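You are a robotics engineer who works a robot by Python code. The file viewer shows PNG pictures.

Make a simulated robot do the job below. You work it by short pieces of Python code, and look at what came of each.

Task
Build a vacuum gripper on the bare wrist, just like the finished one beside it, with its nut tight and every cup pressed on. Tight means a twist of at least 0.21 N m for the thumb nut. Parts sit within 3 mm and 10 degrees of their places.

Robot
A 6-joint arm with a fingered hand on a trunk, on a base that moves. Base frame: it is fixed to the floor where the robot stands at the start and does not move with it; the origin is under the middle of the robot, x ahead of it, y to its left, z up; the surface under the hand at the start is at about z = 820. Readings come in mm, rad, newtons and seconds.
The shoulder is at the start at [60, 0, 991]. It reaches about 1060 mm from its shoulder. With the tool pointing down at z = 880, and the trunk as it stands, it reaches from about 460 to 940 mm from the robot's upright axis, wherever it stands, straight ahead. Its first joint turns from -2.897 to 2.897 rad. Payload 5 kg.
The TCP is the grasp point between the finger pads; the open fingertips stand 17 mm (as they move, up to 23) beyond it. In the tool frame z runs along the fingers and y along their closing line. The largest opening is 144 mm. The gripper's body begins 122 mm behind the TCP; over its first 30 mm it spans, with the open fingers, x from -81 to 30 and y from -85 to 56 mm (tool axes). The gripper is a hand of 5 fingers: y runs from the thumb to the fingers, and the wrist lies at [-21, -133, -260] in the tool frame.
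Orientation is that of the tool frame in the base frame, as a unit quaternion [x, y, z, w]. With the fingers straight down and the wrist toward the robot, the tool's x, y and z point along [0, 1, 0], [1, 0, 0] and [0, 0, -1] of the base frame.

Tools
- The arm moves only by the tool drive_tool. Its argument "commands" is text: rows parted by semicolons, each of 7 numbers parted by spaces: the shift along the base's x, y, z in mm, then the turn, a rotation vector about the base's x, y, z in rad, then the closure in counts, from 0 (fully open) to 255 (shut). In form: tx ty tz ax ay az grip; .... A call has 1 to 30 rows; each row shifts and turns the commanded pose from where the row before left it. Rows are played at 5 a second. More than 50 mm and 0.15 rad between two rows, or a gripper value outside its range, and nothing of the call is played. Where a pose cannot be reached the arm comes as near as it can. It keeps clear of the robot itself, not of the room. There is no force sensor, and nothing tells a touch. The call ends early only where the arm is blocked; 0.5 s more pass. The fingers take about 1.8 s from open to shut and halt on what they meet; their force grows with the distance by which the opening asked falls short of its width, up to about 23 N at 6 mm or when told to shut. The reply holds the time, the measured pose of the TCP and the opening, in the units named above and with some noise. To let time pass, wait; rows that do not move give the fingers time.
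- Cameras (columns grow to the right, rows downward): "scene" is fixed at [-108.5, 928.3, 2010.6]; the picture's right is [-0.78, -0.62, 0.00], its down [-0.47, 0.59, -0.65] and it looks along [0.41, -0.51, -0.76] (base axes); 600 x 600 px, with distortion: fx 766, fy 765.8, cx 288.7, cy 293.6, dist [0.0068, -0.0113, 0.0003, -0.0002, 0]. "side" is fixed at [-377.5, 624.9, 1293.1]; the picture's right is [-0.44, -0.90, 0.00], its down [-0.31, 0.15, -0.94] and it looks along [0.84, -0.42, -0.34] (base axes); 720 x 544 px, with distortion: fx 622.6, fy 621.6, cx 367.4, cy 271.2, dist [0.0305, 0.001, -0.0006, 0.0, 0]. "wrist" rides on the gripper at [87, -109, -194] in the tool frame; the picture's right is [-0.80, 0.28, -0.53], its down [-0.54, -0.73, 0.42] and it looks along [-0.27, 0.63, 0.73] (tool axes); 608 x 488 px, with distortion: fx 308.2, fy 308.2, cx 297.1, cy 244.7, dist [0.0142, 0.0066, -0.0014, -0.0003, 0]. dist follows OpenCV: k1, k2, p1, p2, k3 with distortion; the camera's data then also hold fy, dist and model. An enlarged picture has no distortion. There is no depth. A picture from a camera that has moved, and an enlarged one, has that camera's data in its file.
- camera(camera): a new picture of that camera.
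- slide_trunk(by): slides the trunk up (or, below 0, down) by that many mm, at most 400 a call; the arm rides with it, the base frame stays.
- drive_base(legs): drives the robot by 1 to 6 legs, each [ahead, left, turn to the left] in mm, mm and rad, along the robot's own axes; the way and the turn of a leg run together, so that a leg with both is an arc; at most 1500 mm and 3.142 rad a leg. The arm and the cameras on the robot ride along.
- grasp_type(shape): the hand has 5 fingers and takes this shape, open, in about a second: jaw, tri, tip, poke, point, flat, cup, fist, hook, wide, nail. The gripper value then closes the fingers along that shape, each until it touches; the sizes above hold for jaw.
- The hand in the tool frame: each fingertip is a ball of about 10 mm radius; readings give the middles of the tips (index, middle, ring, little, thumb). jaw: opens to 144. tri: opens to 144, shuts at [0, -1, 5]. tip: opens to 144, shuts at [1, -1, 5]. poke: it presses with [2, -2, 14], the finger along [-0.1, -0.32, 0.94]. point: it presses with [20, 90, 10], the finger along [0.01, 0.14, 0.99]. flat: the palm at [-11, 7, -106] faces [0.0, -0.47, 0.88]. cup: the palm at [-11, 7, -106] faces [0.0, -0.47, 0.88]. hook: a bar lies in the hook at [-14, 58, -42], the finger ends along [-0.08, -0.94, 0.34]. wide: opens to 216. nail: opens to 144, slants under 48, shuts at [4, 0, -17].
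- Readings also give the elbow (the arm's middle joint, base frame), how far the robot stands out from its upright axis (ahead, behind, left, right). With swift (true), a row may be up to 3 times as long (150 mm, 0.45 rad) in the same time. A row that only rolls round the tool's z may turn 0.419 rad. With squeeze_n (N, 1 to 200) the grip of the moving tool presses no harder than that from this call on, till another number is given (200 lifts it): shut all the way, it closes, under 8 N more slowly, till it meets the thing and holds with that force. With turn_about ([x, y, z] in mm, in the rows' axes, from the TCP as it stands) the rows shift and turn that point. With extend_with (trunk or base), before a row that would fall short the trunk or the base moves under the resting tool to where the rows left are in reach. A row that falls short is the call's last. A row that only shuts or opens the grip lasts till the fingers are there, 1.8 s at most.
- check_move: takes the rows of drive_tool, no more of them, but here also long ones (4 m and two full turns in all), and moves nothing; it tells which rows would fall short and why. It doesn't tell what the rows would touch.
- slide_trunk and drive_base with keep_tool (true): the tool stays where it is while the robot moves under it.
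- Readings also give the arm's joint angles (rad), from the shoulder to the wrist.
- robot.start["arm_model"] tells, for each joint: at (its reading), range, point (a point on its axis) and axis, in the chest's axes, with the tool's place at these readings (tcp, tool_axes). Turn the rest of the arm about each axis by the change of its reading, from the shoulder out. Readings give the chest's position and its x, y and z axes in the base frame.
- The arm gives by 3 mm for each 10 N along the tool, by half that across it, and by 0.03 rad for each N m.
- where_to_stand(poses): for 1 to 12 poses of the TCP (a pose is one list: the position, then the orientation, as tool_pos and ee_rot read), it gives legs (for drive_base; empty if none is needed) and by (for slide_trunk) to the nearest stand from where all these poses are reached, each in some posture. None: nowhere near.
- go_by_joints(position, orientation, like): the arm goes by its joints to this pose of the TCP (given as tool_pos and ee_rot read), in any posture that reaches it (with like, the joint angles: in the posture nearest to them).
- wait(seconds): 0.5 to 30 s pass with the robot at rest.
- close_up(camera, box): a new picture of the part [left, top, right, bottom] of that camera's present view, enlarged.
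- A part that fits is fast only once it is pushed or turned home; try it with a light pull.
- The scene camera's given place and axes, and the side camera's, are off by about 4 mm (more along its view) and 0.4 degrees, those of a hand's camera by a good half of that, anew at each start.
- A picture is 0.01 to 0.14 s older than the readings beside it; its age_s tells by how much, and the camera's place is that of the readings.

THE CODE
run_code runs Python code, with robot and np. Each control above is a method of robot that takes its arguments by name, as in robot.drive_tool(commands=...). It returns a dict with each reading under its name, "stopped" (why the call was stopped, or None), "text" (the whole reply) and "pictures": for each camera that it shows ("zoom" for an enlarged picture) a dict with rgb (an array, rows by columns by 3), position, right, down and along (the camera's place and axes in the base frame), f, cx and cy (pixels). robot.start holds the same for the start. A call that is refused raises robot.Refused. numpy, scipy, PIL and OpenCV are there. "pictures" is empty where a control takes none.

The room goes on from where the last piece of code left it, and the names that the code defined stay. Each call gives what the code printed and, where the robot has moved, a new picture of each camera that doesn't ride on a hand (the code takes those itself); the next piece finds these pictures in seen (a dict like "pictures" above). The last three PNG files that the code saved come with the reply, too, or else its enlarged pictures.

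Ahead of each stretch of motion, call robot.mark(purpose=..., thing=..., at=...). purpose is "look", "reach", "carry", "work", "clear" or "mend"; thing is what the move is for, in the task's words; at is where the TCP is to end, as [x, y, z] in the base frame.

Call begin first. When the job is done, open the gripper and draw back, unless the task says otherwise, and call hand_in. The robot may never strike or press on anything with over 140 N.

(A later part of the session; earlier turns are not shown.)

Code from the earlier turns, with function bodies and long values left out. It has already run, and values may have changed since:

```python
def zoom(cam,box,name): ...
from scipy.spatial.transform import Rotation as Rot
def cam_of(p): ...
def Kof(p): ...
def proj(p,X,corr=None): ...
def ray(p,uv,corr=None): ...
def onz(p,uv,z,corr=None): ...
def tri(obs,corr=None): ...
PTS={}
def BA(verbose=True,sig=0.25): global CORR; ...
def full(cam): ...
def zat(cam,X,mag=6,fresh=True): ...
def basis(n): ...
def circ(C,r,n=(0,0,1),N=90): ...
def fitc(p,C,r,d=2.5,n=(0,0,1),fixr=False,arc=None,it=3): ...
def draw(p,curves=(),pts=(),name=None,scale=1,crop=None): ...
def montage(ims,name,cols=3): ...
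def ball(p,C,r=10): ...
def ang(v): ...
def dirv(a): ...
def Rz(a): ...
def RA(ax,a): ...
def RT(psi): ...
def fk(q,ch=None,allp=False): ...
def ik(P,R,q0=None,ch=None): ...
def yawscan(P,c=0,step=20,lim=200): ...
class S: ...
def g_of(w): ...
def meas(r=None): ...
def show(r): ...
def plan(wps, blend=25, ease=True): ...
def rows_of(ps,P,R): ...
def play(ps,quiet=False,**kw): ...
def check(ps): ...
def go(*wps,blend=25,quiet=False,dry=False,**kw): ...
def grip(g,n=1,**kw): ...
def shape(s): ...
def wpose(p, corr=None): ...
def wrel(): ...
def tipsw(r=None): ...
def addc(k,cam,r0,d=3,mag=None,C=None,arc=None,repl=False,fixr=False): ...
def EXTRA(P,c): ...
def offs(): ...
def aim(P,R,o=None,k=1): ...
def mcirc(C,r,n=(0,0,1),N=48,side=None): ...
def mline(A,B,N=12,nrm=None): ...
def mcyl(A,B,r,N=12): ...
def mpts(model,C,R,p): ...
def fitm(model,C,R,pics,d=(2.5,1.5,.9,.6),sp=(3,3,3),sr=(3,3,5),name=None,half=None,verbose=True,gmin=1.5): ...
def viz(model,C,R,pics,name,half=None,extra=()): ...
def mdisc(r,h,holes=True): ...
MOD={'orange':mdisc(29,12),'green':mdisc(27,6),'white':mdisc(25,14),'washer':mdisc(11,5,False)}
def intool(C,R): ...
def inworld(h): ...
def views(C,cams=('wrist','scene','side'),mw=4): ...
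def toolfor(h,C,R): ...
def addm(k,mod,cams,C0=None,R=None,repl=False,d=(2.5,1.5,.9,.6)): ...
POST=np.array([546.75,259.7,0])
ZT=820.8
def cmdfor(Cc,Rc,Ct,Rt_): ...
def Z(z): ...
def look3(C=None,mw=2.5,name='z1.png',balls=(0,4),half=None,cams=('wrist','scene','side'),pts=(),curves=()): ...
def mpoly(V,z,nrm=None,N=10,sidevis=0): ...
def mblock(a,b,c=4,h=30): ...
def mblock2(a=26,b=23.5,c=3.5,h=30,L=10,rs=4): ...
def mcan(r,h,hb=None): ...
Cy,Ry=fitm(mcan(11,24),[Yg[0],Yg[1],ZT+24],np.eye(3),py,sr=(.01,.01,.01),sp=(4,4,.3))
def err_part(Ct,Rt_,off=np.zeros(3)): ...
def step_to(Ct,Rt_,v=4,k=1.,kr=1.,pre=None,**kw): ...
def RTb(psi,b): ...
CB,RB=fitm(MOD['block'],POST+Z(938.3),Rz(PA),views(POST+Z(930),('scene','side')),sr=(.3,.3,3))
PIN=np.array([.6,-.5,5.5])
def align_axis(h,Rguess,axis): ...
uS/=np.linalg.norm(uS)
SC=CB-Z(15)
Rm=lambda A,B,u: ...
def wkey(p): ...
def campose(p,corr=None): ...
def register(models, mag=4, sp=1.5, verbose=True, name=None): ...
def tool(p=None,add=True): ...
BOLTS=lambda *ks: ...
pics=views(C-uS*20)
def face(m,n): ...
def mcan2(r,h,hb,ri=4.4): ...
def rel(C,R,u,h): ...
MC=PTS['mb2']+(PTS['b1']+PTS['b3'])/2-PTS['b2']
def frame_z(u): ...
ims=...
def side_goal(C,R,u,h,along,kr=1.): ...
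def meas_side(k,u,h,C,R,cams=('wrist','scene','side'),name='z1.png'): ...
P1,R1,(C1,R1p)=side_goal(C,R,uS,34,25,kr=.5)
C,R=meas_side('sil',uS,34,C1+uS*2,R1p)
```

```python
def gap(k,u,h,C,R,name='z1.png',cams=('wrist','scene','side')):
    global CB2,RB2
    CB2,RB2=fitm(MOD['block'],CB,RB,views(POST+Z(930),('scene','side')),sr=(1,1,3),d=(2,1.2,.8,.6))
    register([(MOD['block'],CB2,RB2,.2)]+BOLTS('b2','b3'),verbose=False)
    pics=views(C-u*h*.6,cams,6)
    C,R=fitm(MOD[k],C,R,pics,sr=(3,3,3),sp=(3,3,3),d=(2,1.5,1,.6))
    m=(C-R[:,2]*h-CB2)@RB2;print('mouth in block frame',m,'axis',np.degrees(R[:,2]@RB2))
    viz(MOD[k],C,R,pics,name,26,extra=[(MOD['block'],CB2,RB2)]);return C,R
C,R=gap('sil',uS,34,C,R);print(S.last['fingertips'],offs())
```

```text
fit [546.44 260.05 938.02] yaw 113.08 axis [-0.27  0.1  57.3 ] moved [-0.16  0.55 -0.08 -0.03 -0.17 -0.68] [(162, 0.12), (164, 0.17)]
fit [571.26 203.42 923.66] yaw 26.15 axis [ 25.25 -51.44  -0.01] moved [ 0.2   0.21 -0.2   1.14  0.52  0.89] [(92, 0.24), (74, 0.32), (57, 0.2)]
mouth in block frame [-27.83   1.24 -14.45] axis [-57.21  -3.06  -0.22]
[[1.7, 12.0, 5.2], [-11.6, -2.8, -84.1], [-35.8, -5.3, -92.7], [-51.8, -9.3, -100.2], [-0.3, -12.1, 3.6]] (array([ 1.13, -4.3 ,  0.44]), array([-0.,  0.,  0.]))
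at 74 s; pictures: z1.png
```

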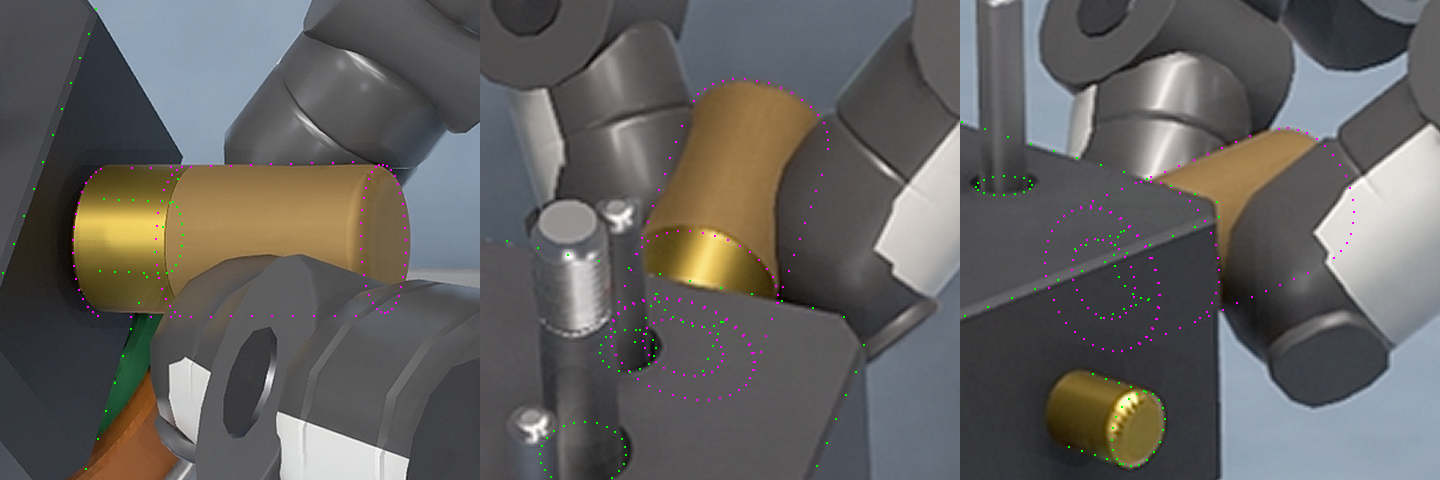

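```python
play([(S.P-uS*1.5,S.R,255),(S.P-uS*3,S.R,255)],squeeze_n=23)
print('push-back',(meas()[0]-S.P)@uS,S.last['fingertips'])
C,R=gap('sil',uS,34,C-uS*1,R)
```

```text
t 75.2 pos [565.  213.3 921.9] err [ 1.74 -4.88 -1.81] roterr(deg) [-0.34  0.17 -0.59] w 9.2 stopped None
push-back 5.171229346935884 [[9.4, 12.4, 5.8], [-11.6, -2.8, -84.1], [-35.8, -5.3, -92.7], [-51.8, -9.3, -100.2], [3.0, -12.4, 3.4]]
fit [546.17 259.99 938.84] yaw 114.28 axis [-1.71  0.17 57.27] moved [-0.44  0.49  0.74 -0.11 -1.61  0.53] [(163, 0.13), (159, 0.17)]
fit [572.22 204.54 925.79] yaw 29.61 axis [ 28.17 -49.59   5.58] moved [ 1.36  0.21  2.13 -5.01 -2.51  3.44] [(98, 0.19), (73, 0.21), (57, 0.28)]
mouth in block frame [-27.32   2.63 -16.71] axis [-56.86  -5.4    4.59]
at 75 s; pictures: scene, side, z1.png
```

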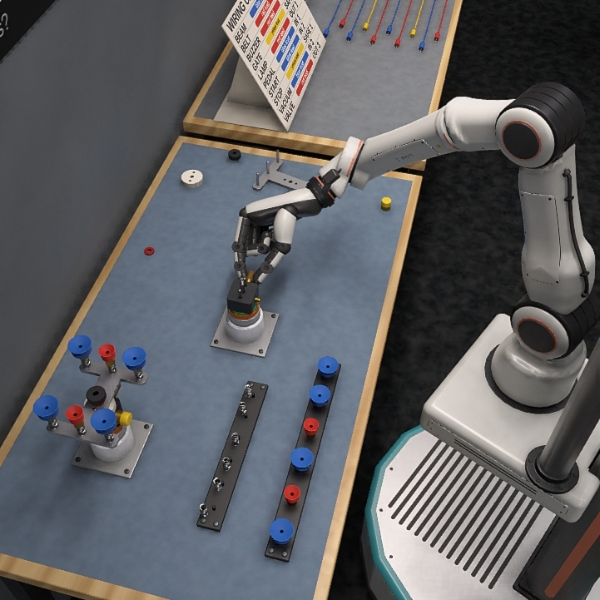

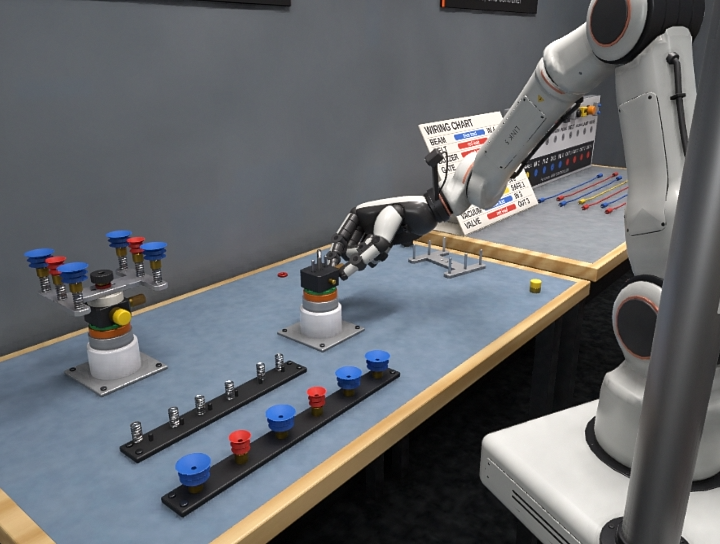

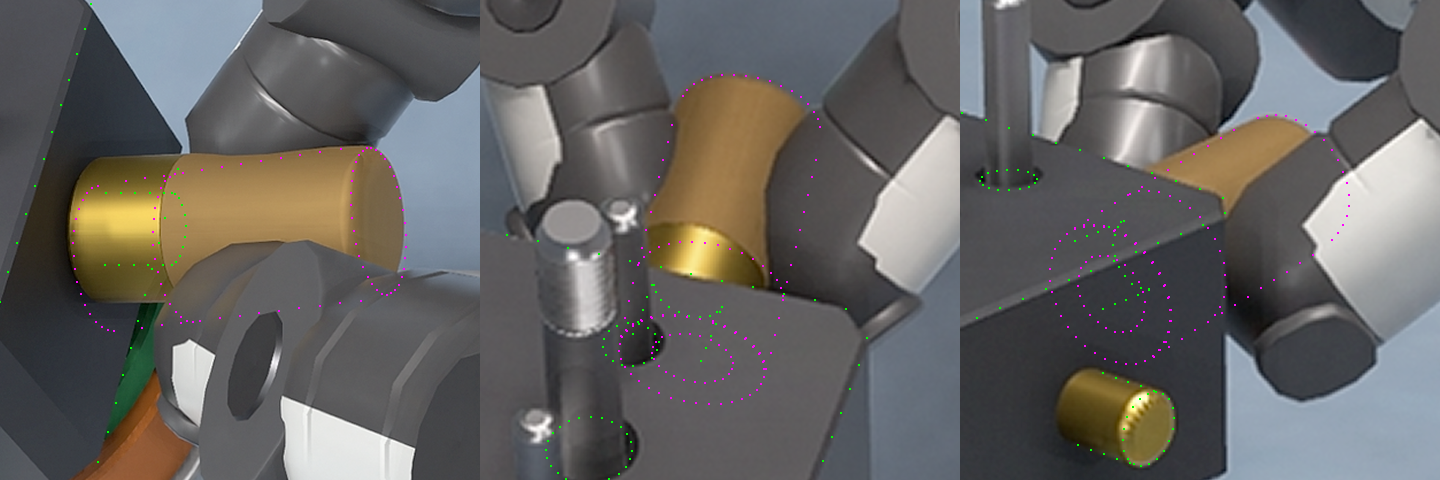

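```python
play([(S.P+uS*2.5,S.R,255),(S.P+uS*5,S.R,255)],squeeze_n=12)
print('push-back',(meas()[0]-S.P)@uS,S.last['fingertips'])
C,R=gap('sil',uS,34,SC+uS*60.5,frame_z(uS))
```

```text
t 76.0 pos [563.8 212.9 923.2] err [-1.47 -0.71 -0.51] roterr(deg) [0.06 0.21 0.21] w 8.1 stopped None
push-back 0.053726514796898134 [[1.6, 12.0, 5.1], [-11.6, -2.8, -84.1], [-35.8, -5.3, -92.7], [-51.8, -9.3, -100.2], [-0.6, -13.0, 2.6]]
fit [546.61 259.73 938.16] yaw 112.68 axis [-0.36  0.37 57.3 ] moved [ 0.    0.23  0.05 -0.31 -0.27 -1.08] [(160, 0.12), (166, 0.17)]
fit [569.98 203.74 923.48] yaw 111.23 axis [ 21.57 -53.07   1.02] moved [-1.01 -0.39  0.38 -0.94 -0.38 -1.65] [(83, 0.14), (70, 0.26), (46, 0.2)]
mouth in block frame [-26.55  -0.25 -15.5 ] axis [-57.29   0.56   0.53]
at 76 s; pictures: scene, side, z1.png
```

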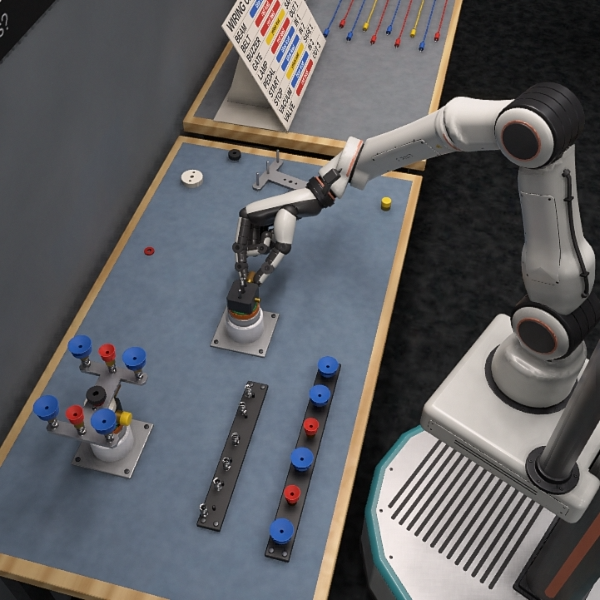

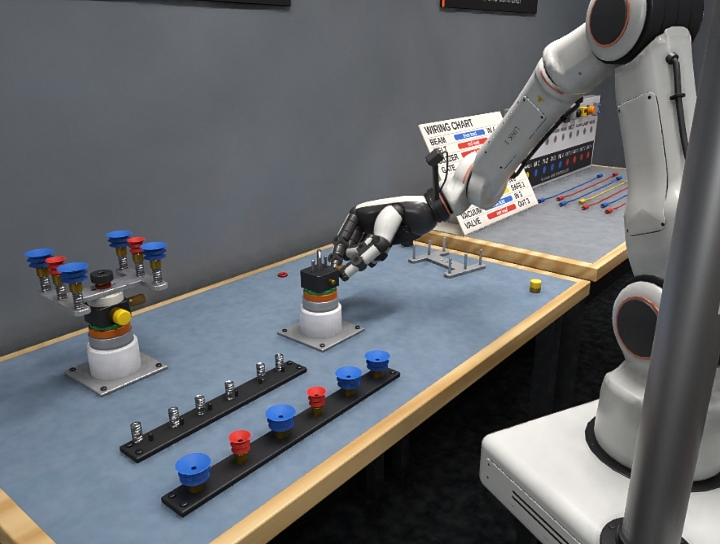

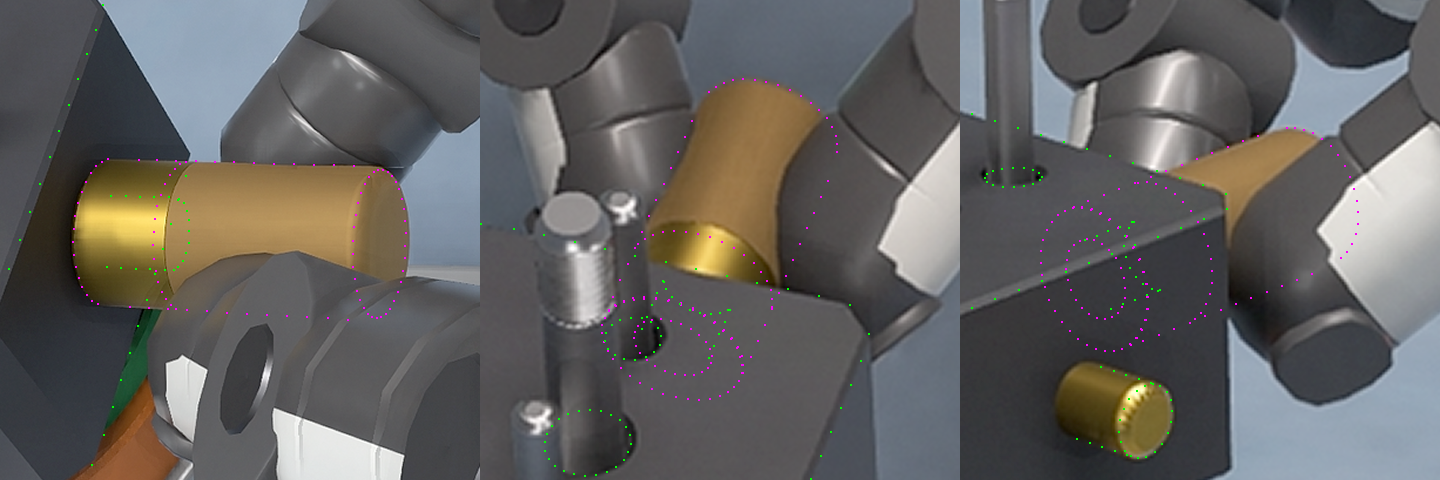

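```python
play([(S.P+uS*1.3,S.R,255),(S.P+uS*2.6,S.R,255)])
print('push-back',(meas()[0]-S.P)@uS,S.last['fingertips'])
C,R=gap('sil',uS,34,C,R)
```

```text
t 76.5 pos [565.3 212.9 922.1] err [-1.02  1.67 -1.61] roterr(deg) [0.06 0.21 0.21] w 9.1 stopped None
push-back -1.9417922078857341 [[1.6, 12.0, 5.1], [-11.6, -2.8, -84.1], [-35.8, -5.3, -92.7], [-51.8, -9.3, -100.2], [1.2, -13.0, 3.5]]
fit [546.65 259.65 938.05] yaw 112.77 axis [-0.29  0.15 57.3 ] moved [ 0.04  0.15 -0.05 -0.08 -0.2  -0.99] [(160, 0.09), (165, 0.16)]
fit [570.04 203.69 923.18] yaw 117.83 axis [ 21.83 -52.98   0.29] moved [ 0.06 -0.05 -0.3   0.69  0.24  0.27] [(86, 0.1), (68, 0.19), (42, 0.11)]
mouth in block frame [-26.59  -0.07 -15.16] axis [-57.29   0.38   0.04]
at 77 s; pictures: scene, side, z1.png
```

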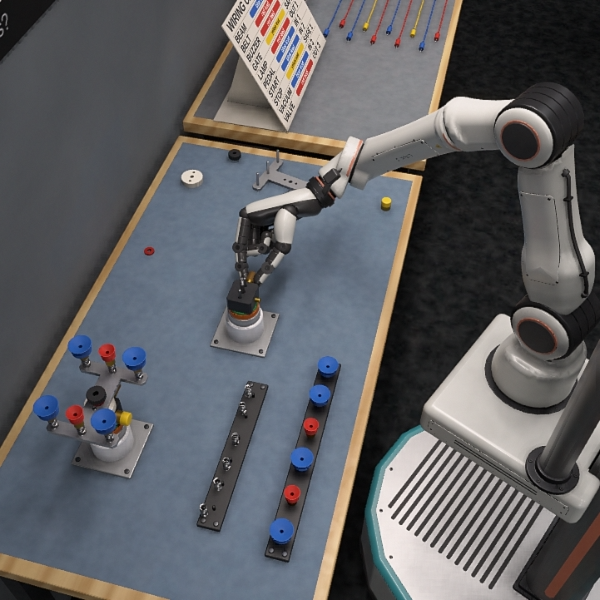

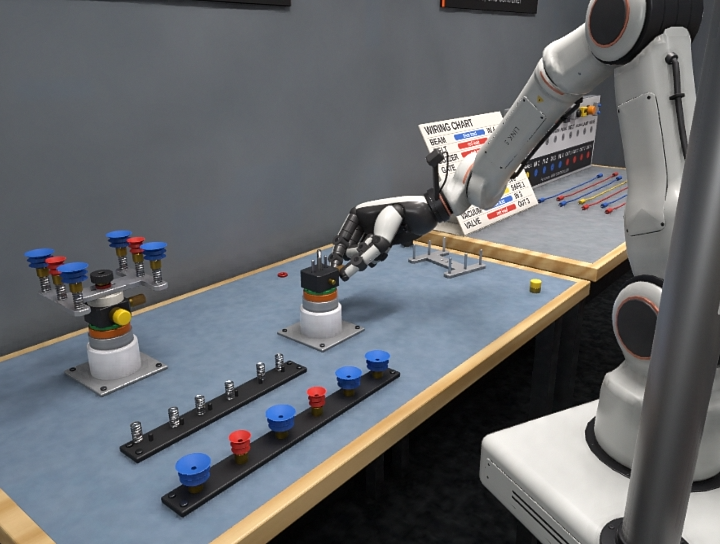

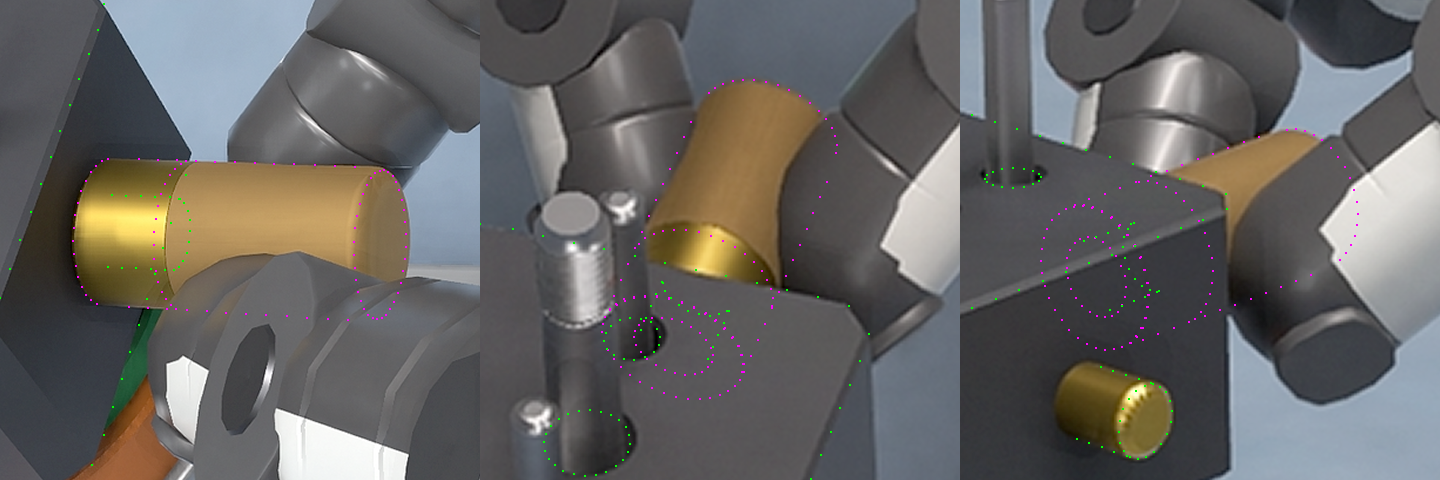

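```python
CB,RB=CB2,RB2
robot.mark(purpose='clear',thing='brass silencer',at=list(S.P+uS*45+Z(35)))
play([(S.P-uS*1.5,S.R,g_of(36))]+[(S.P-uS*1.5,S.R,g_of(36))])
Rp=RTb(-35,-50);tg=np.r_[Cy[:2],ZT+15.5]-Rp@PIN
robot.mark(purpose='reach',thing='yellow cap',at=list(tg))
ps=go((S.P+uS*40+Z(25),None,g_of(44),18),(tg+[15,40,110],Rm(S.R,Rp,.85),None,42),(tg+Z(26),Rp,None,22),blend=35,dry=True)
play(ps);print(S.last['fingertips'],S.last['joint angles'])
```

```text
t 78.1 pos [564.6 213.7 923.3] err [-1.11  1.1  -0.41] roterr(deg) [-0.06  0.04  0.15] w 37.7 stopped None
{'n': 20, 'err': 0.0, 'jump': np.float64(0.21), 'margin': np.float64(0.5), 'q': array([-0.06,  0.34,  0.  ,  2.02, -1.61,  1.33,  0.77])}
t 82.6 pos [ 533.1 -202.   865.3] err [-1.12 -0.54 -0.99] roterr(deg) [ 0.29 -0.24  0.01] w 43.0 stopped None
[[-0.2, 32.2, 6.3], [-11.7, -6.1, -66.8], [-36.8, -10.4, -78.9], [-51.3, -10.9, -88.2], [0.0, -33.2, 4.4]] [-0.054, 0.33, 0.0, 2.025, -1.606, 1.323, 0.775]
at 83 s; pictures: scene, side
```

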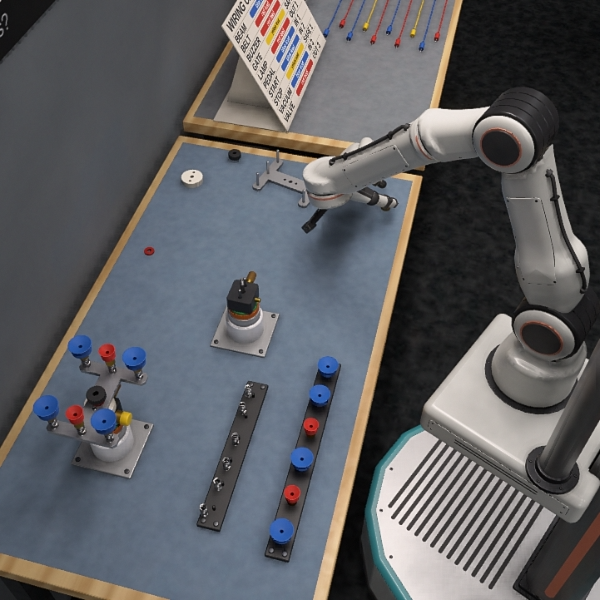

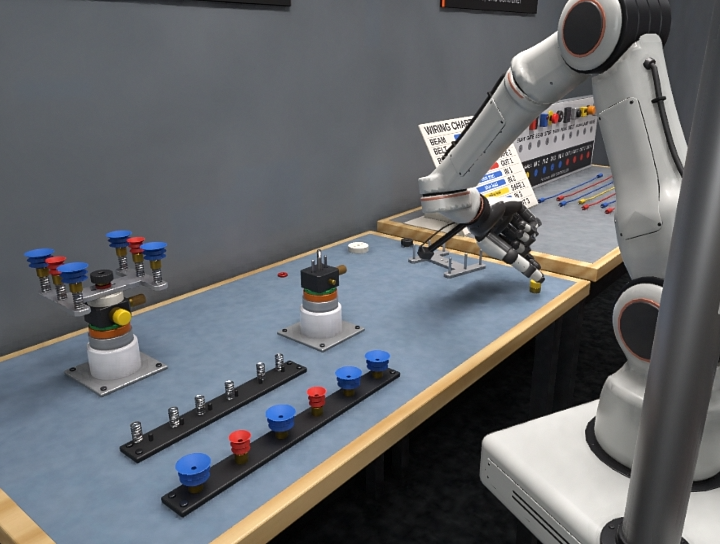

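```python
o=offs()[0];print(o,meas()[0]-S.P)
pw=zat('wrist',Cy-Z(12),4)
Cw,_=fitm(MOD['yel'],Cy,np.eye(3),[pw],sr=(.01,.01,.01),sp=(2,2,2));print('true offset',o-(Cw-Cy))
look3(Cy+Z(0),pts=[Cy])
```

```text
[-0.3  -1.76  0.21] [-1.12 -0.54 -0.99]
fit [ 530.68 -205.1   845.47] yaw -0.00 axis [ 0.   0.  57.3] moved [-0.93 -0.79  0.78 -0.    0.   -0.  ] [(111, 0.14)]
true offset [ 0.64 -0.97 -0.57]
at 83 s; pictures: z1.png
```

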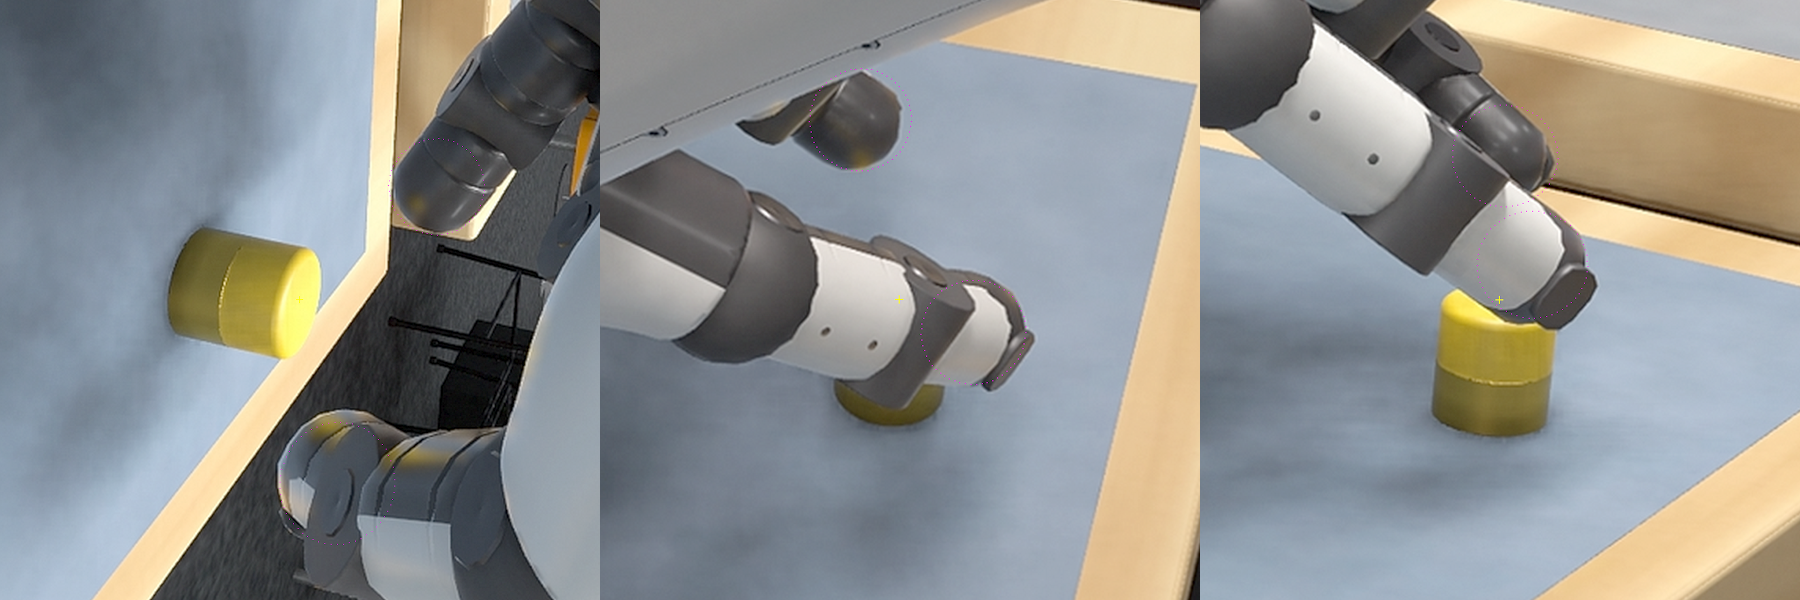

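```python
P=tg-np.array([0.0,-.9,-.5])
go((P+Z(12),None,g_of(36),12),(P,None,None,8),blend=5)
grip(255,3,squeeze_n=16);print(S.last['fingertips'])
pics=views(Cy-Z(12),('wrist','scene','side'),5)
C,R=fitm(MOD['yel'],Cy,np.eye(3),pics[:1],sr=(3,3,.01),sp=(2,2,2))
held=intool(C,R);print(held[0],held[1][:,2])
viz(MOD['yel'],C,R,pics,'z1.png',35);
```

```text
t 83.9 pos [ 534.2 -201.1  839.7] err [-0.02 -0.54 -1.09] roterr(deg) [ 0.26 -0.09  0.13] w 31.0 stopped None
t 85.8 pos [ 534.2 -201.1  839.8] err [-0.02 -0.54 -0.99] roterr(deg) [ 0.3  -0.07  0.22] w 16.9 stopped None
[[1.6, 17.5, 4.6], [-12.2, -4.6, -79.5], [-35.3, -8.3, -90.3], [-51.4, -7.8, -98.4], [-0.4, -20.4, 3.2]]
fit [ 531.18 -204.07  845.97] yaw -0.01 axis [ 1.44  0.7  57.28] moved [-0.43  0.24  1.28 -0.7   1.44 -0.  ] [(102, 0.14)]
[-6.08 -0.9  -1.87] [-0.75  0.01 -0.66]
at 86 s; pictures: scene, side, z1.png
```

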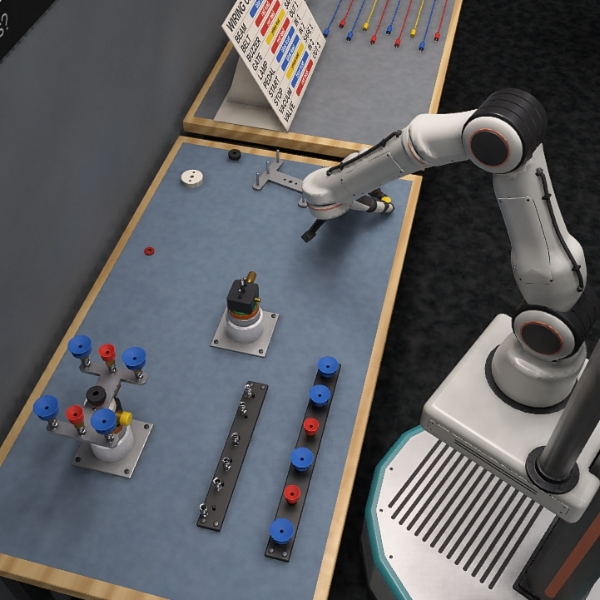

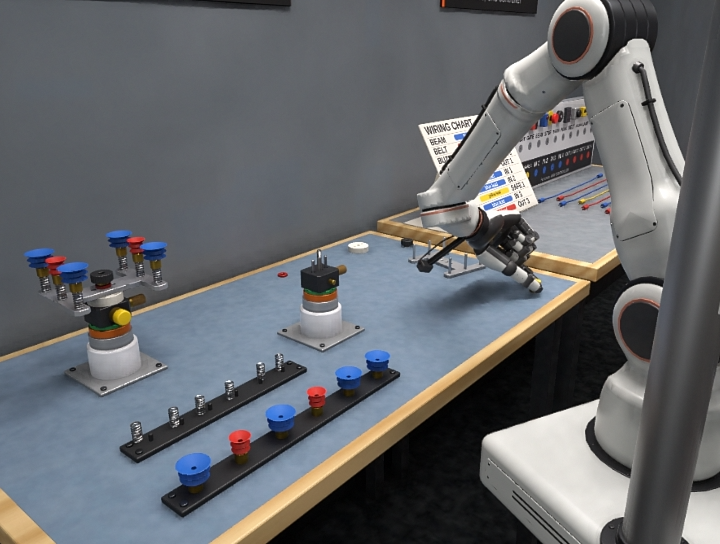

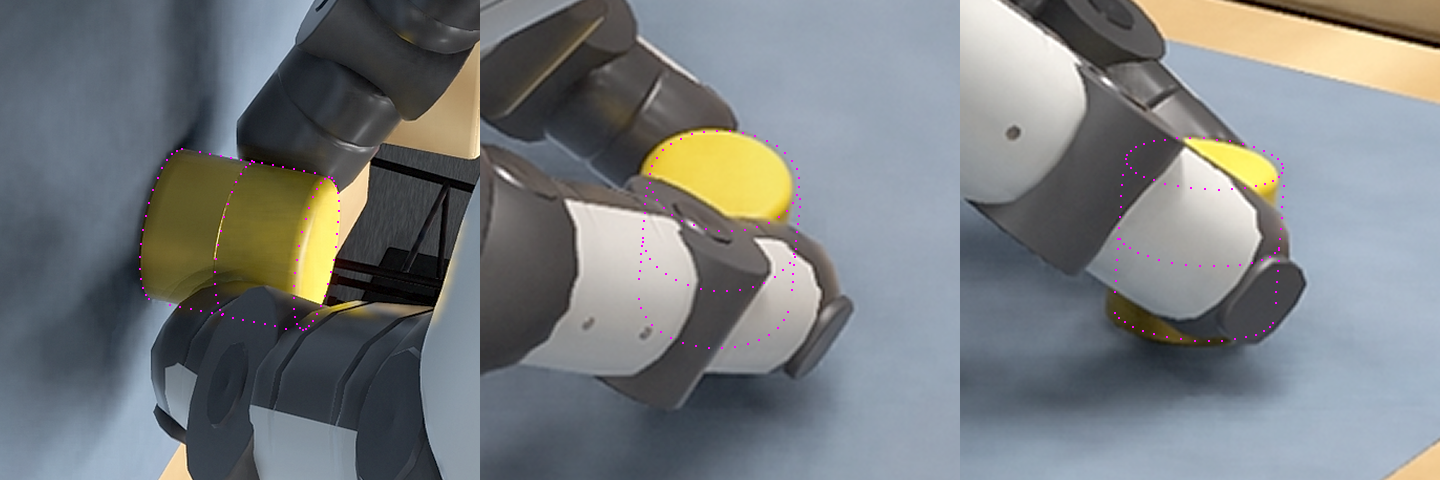

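```python
uY=RB[:,1]*[1,1,0];uY/=np.linalg.norm(uY);SC=CB-Z(15)
Rt=align_axis(held,RTb(ang(-uY)-90,40),uY)
P=SC+uY*(24+10+9+24)-Rt@held[0];print(P,Rt)
robot.mark(purpose='carry',thing='yellow cap',at=list(SC+uY*42))
ps=go((S.P+Z(14),None,None,8),(S.P+[-15,50,90],Rm(S.R,Rt,.2),None,30),(P+uY*35+[5,-20,15],Rm(S.R,Rt,.97),None,42),(P,Rt,None,12),blend=25,dry=True)
play(ps);print(S.last['fingertips'],S.last['joint angles'])
```

```text
[490.57 235.06 925.69] [[ 0.69  0.38  0.62]
 [ 0.28 -0.93  0.25]
 [ 0.66 -0.   -0.75]]
{'n': 19, 'err': 0.0, 'jump': np.float64(0.24), 'margin': np.float64(0.13), 'q': array([-0.95, -0.06,  0.  ,  2.35, -1.48,  1.25,  2.75])}
t 90.5 pos [491.5 236.  926.1] err [0.93 0.94 0.41] roterr(deg) [0.04 0.01 0.1 ] w 17.4 stopped None
[[1.1, 16.6, 6.3], [-11.8, -4.4, -84.0], [-35.1, -6.0, -92.7], [-51.9, -8.0, -99.3], [-0.4, -20.4, 3.2]] [-0.948, -0.059, 0.0, 2.344, -1.482, 1.248, 2.745]
at 91 s; pictures: scene, side
```

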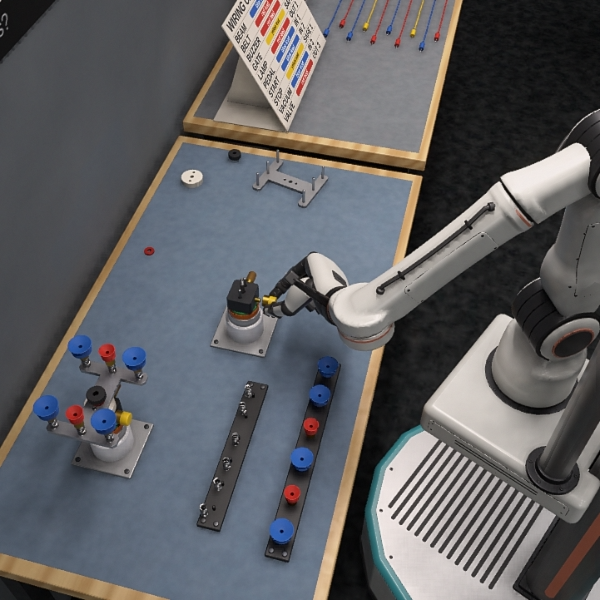

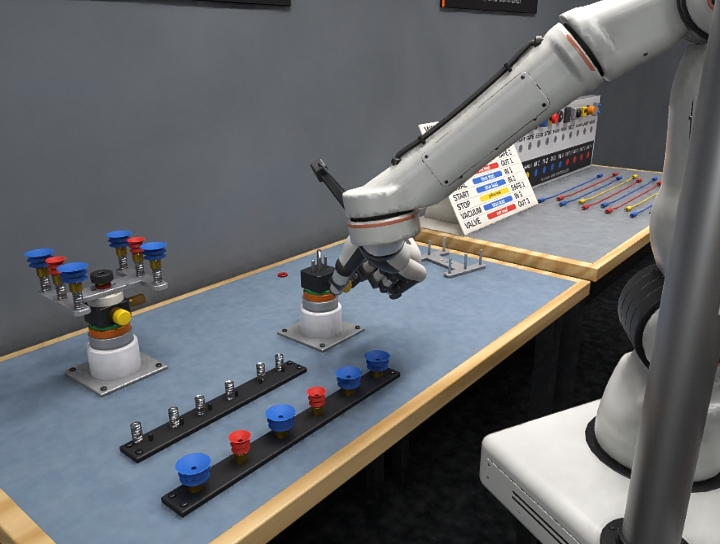

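```python
register([(MOD['block'],CB,RB,.2)]+BOLTS('b1','b2','b3'))
C,R=inworld(held);print(C,R[:,2],offs())
C,R=meas_side('yel',uY,24,C,R)
```

```text
ref shift [ 0.39 -0.41  0.42]
  ref shift [ 0.32 -0.28  0.18]
  ref shift [ 0.25 -0.48  0.12]
  ref shift [ 0.43 -0.62  0.41]
wrist shift [-0.18  0.36 -0.65]
[487.63 234.51 925.08] [-0.92 -0.39  0.  ] (array([2.75, 0.81, 2.02]), array([-0.,  0.,  0.]))
fit [488.87 233.51 923.28] yaw -66.91 axis [-52.85 -22.14   0.51] moved [ 1.25 -1.   -1.8  -0.41  0.26 -0.21] [(91, 0.1), (103, 0.17), (65, 0.2)]
mouth: along 39.39 side 1.76 up 0.02 | axis side -0.04 up 0.51 deg
at 91 s; pictures: z1.png
```

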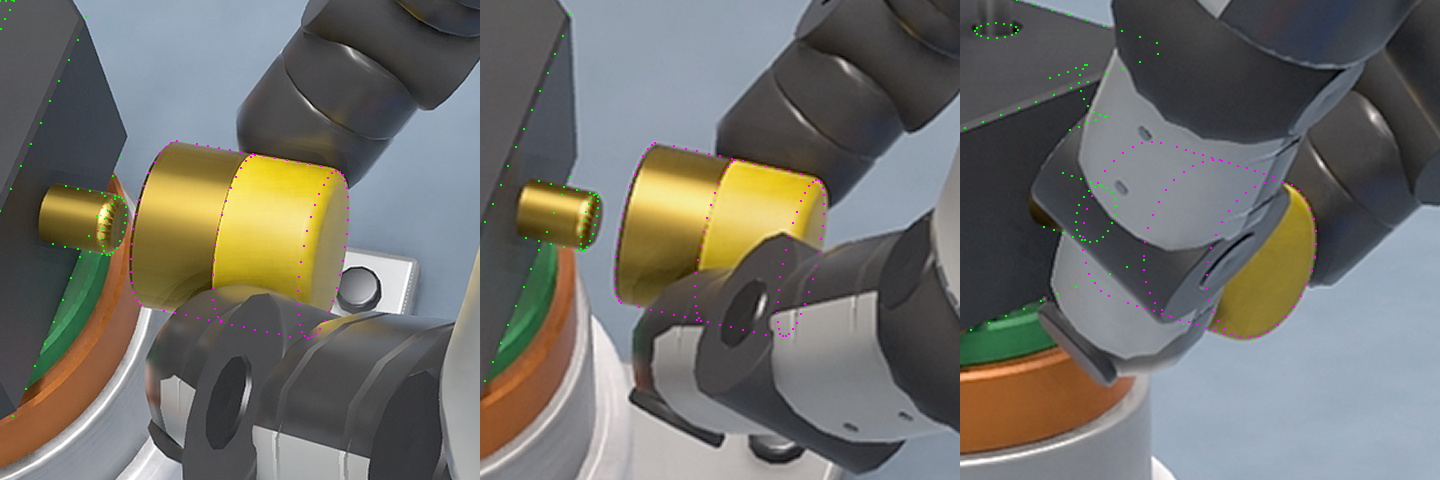

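```python
robot.mark(purpose='work',thing='yellow cap',at=list(SC+uY*42))
P1,R1,(C,R)=side_goal(C,R,uY,24,35.2)
go((P1,R1,None,2.5))
C,R=meas_side('yel',uY,24,C,R)
```

```text
t 91.3 pos [494.7 239.1 925.9] err [0.96 0.82 0.42] roterr(deg) [-0.    0.13 -0.16] w 17.4 stopped None
fit [491.68 235.78 922.22] yaw -67.14 axis [-52.88 -22.06   0.31] moved [-0.38 -0.96 -0.83  0.36  0.49 -0.14] [(92, 0.09), (101, 0.25), (59, 0.17)]
mouth: along 35.92 side 0.79 up -0.96 | axis side -0.14 up 0.31 deg
at 91 s; pictures: scene, side, z1.png
```

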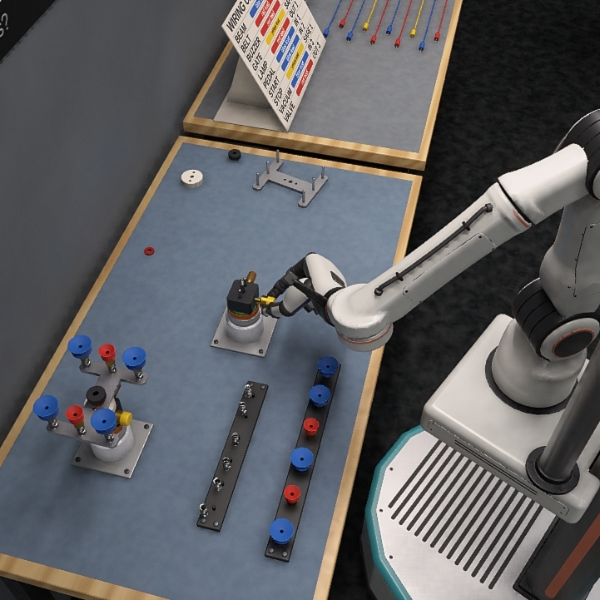

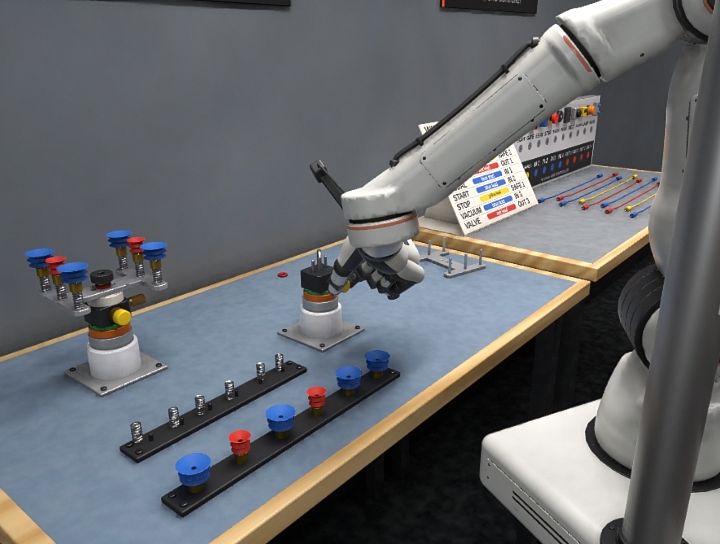

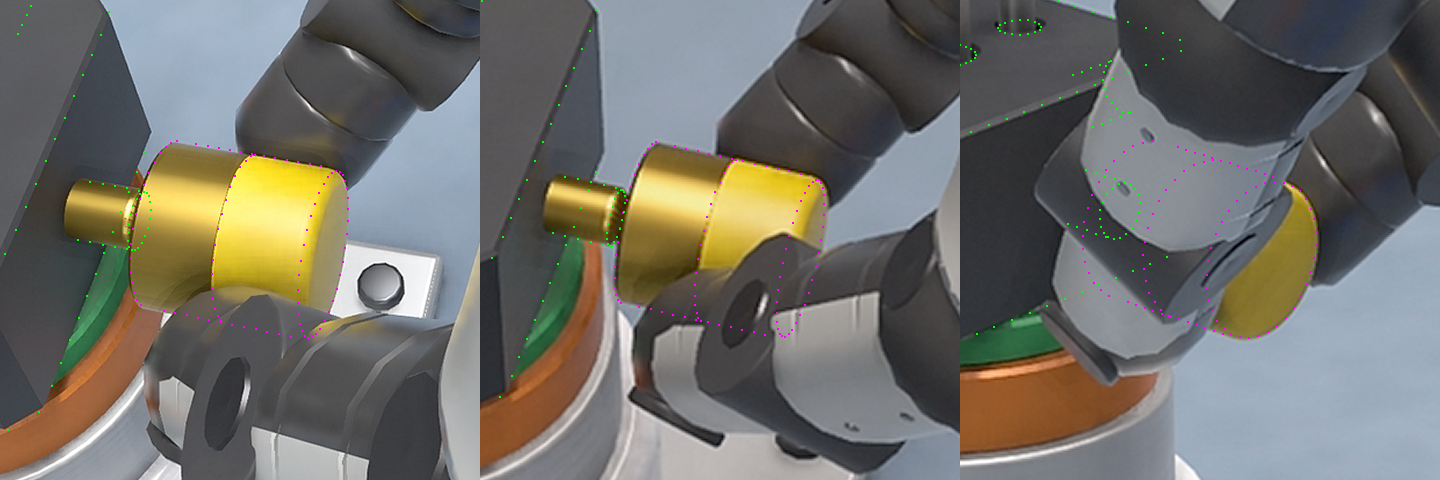

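```python
P1,R1,(C1,R1p)=side_goal(C,R,uY,24,22,kr=.5)
lat=(P1-S.P)-uY*((P1-S.P)@uY);P1=P1-lat*.45
go((P1+uY*12.5,R1,None,2),(P1,None,None,2),blend=1,squeeze_n=18)
print('push-back',(meas()[0]-S.P)@uY,S.last['fingertips'])
C,R=gap('yel',uY,24,SC+uY*49.5,R1p)
```

```text
t 93.3 pos [506. 242. 926.] err [-0.41 -2.05  0.02] roterr(deg) [ 0.22 -0.04 -0.15] w 14.5 stopped None
push-back 1.1714889170598226 [[1.4, 13.8, 5.3], [-11.8, -4.4, -84.0], [-36.3, -6.2, -94.0], [-51.9, -8.0, -99.3], [0.1, -16.8, 3.3]]
fit [546.69 259.91 938.11] yaw 114.89 axis [-0.28  0.15 57.3 ] moved [ 0.05  0.26  0.06 -0.01  0.02  2.12] [(155, 0.15), (124, 0.2)]
fit [502.16 239.76 923.05] yaw -67.39 axis [-52.51 -22.9   -1.39] moved [ 1.15 -0.73  0.    0.8  -1.34  0.86] [(88, 0.23), (97, 0.26), (64, 0.22)]
mouth in block frame [ -0.03  24.94 -14.39] axis [ 1.34 57.27 -1.2 ]
at 93 s; pictures: scene, side, z1.png
```

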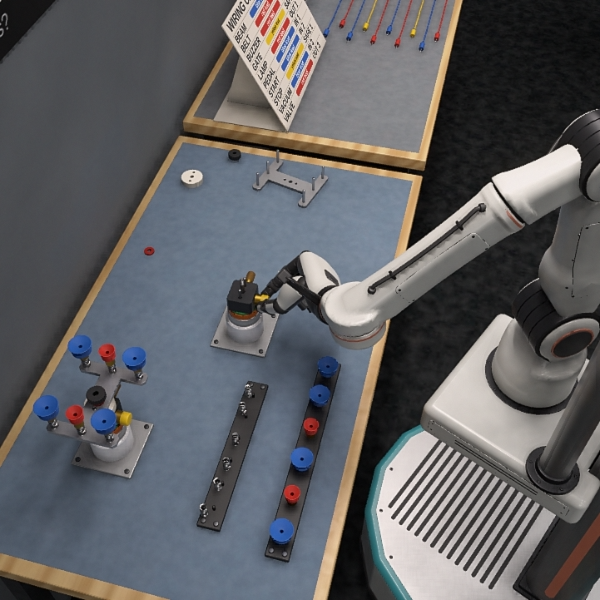

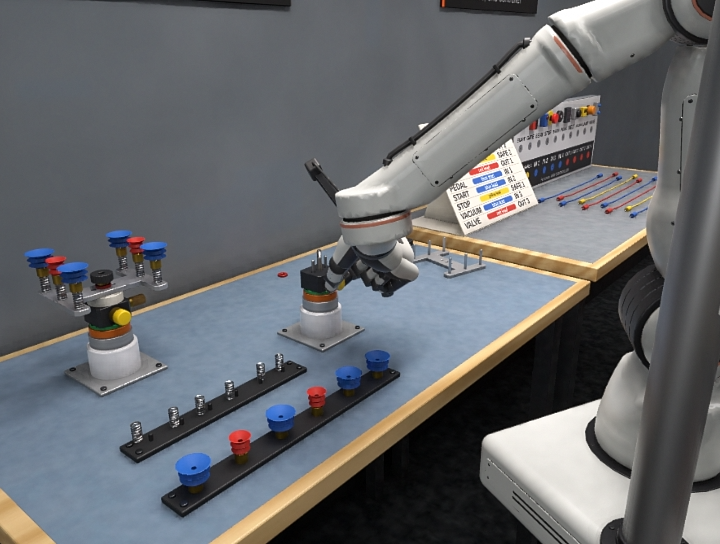

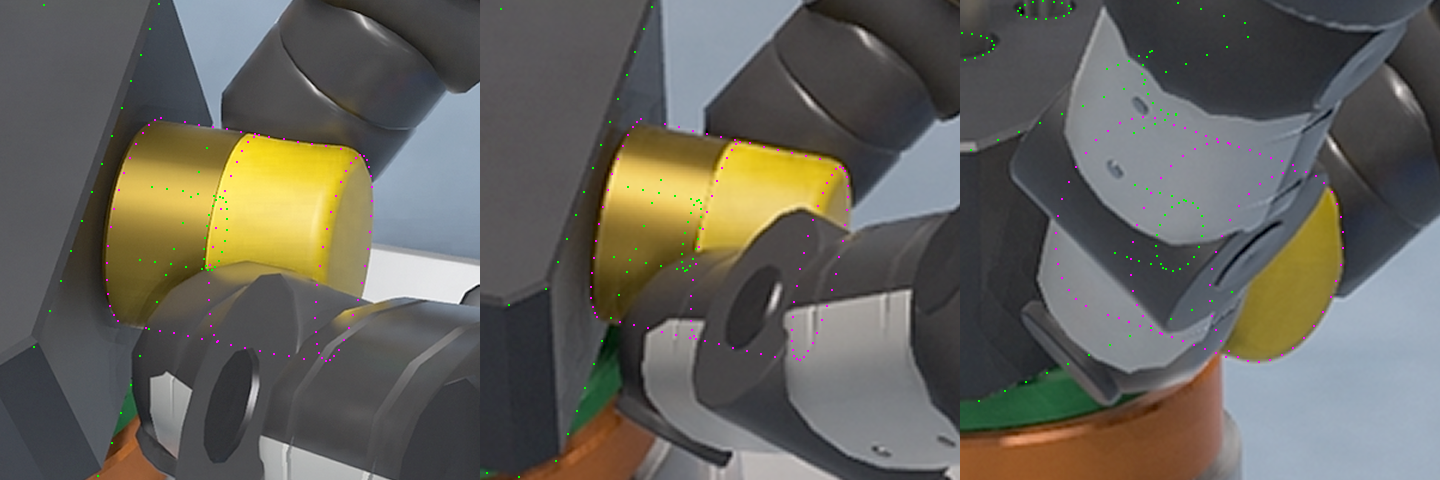

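```python
play([(S.P-uY*1.1,S.R,255),(S.P-uY*2.2,S.R,255)])
print('push-back',(meas()[0]-S.P)@uY,S.last['fingertips'])
C,R=gap('yel',uY,24,C,R,name='z2.png')
play([(S.P+uY*2.5,S.R,255),(S.P+uY*5,S.R,255),(S.P+uY*6.8,S.R,255)],squeeze_n=12)
print('push-back',(meas()[0]-S.P)@uY,S.last['fingertips'])
C,R=gap('yel',uY,24,C,R)
```

```text
t 93.8 pos [506.5 242.5 926. ] err [-1.94 -2.4   0.02] roterr(deg) [ 0.26 -0.03 -0.26] w 14.4 stopped None
push-back 2.7169155142889037 [[1.4, 13.8, 5.3], [-11.8, -4.4, -84.0], [-36.3, -6.2, -94.0], [-51.9, -8.0, -99.3], [-1.1, -16.0, 3.4]]
fit [546.69 259.85 938.12] yaw 114.61 axis [-0.34  0.3  57.3 ] moved [ 0.04  0.2   0.07 -0.17 -0.04  1.84] [(152, 0.19), (126, 0.2)]
fit [502.43 239.67 923.33] yaw -65.57 axis [-52.39 -23.2    0.8 ] moved [ 0.27 -0.09  0.27 -0.79  2.04  0.32] [(91, 0.12), (100, 0.17), (63, 0.18)]
mouth in block frame [ -0.11  24.7  -15.05] axis [ 0.72 57.28  0.98]
t 94.7 pos [504.  241.8 927.6] err [ 1.83 -0.47  1.62] roterr(deg) [ 0.31 -0.17  0.01] w 14.4 stopped None
push-back -1.5070256052867081 [[2.0, 14.2, 4.8], [-11.8, -4.4, -84.0], [-36.3, -6.2, -94.0], [-51.9, -8.0, -99.3], [1.1, -16.7, 2.7]]
fit [546.19 259.65 938.06] yaw 113.84 axis [-0.21  0.18 57.3 ] moved [-0.46 -0.    0.01 -0.04  0.09  1.07] [(153, 0.18), (132, 0.18)]
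fit [501.73 239.68 923.37] yaw -65.46 axis [-52.41 -23.14   1.05] moved [-0.69  0.01  0.04  0.    0.27 -0.06] [(92, 0.08), (100, 0.15), (56, 0.23)]
mouth in block frame [ -0.23  24.77 -15.08] axis [ 0.01 57.28  1.17]
at 95 s; pictures: scene, side, z2.png, z1.png
```

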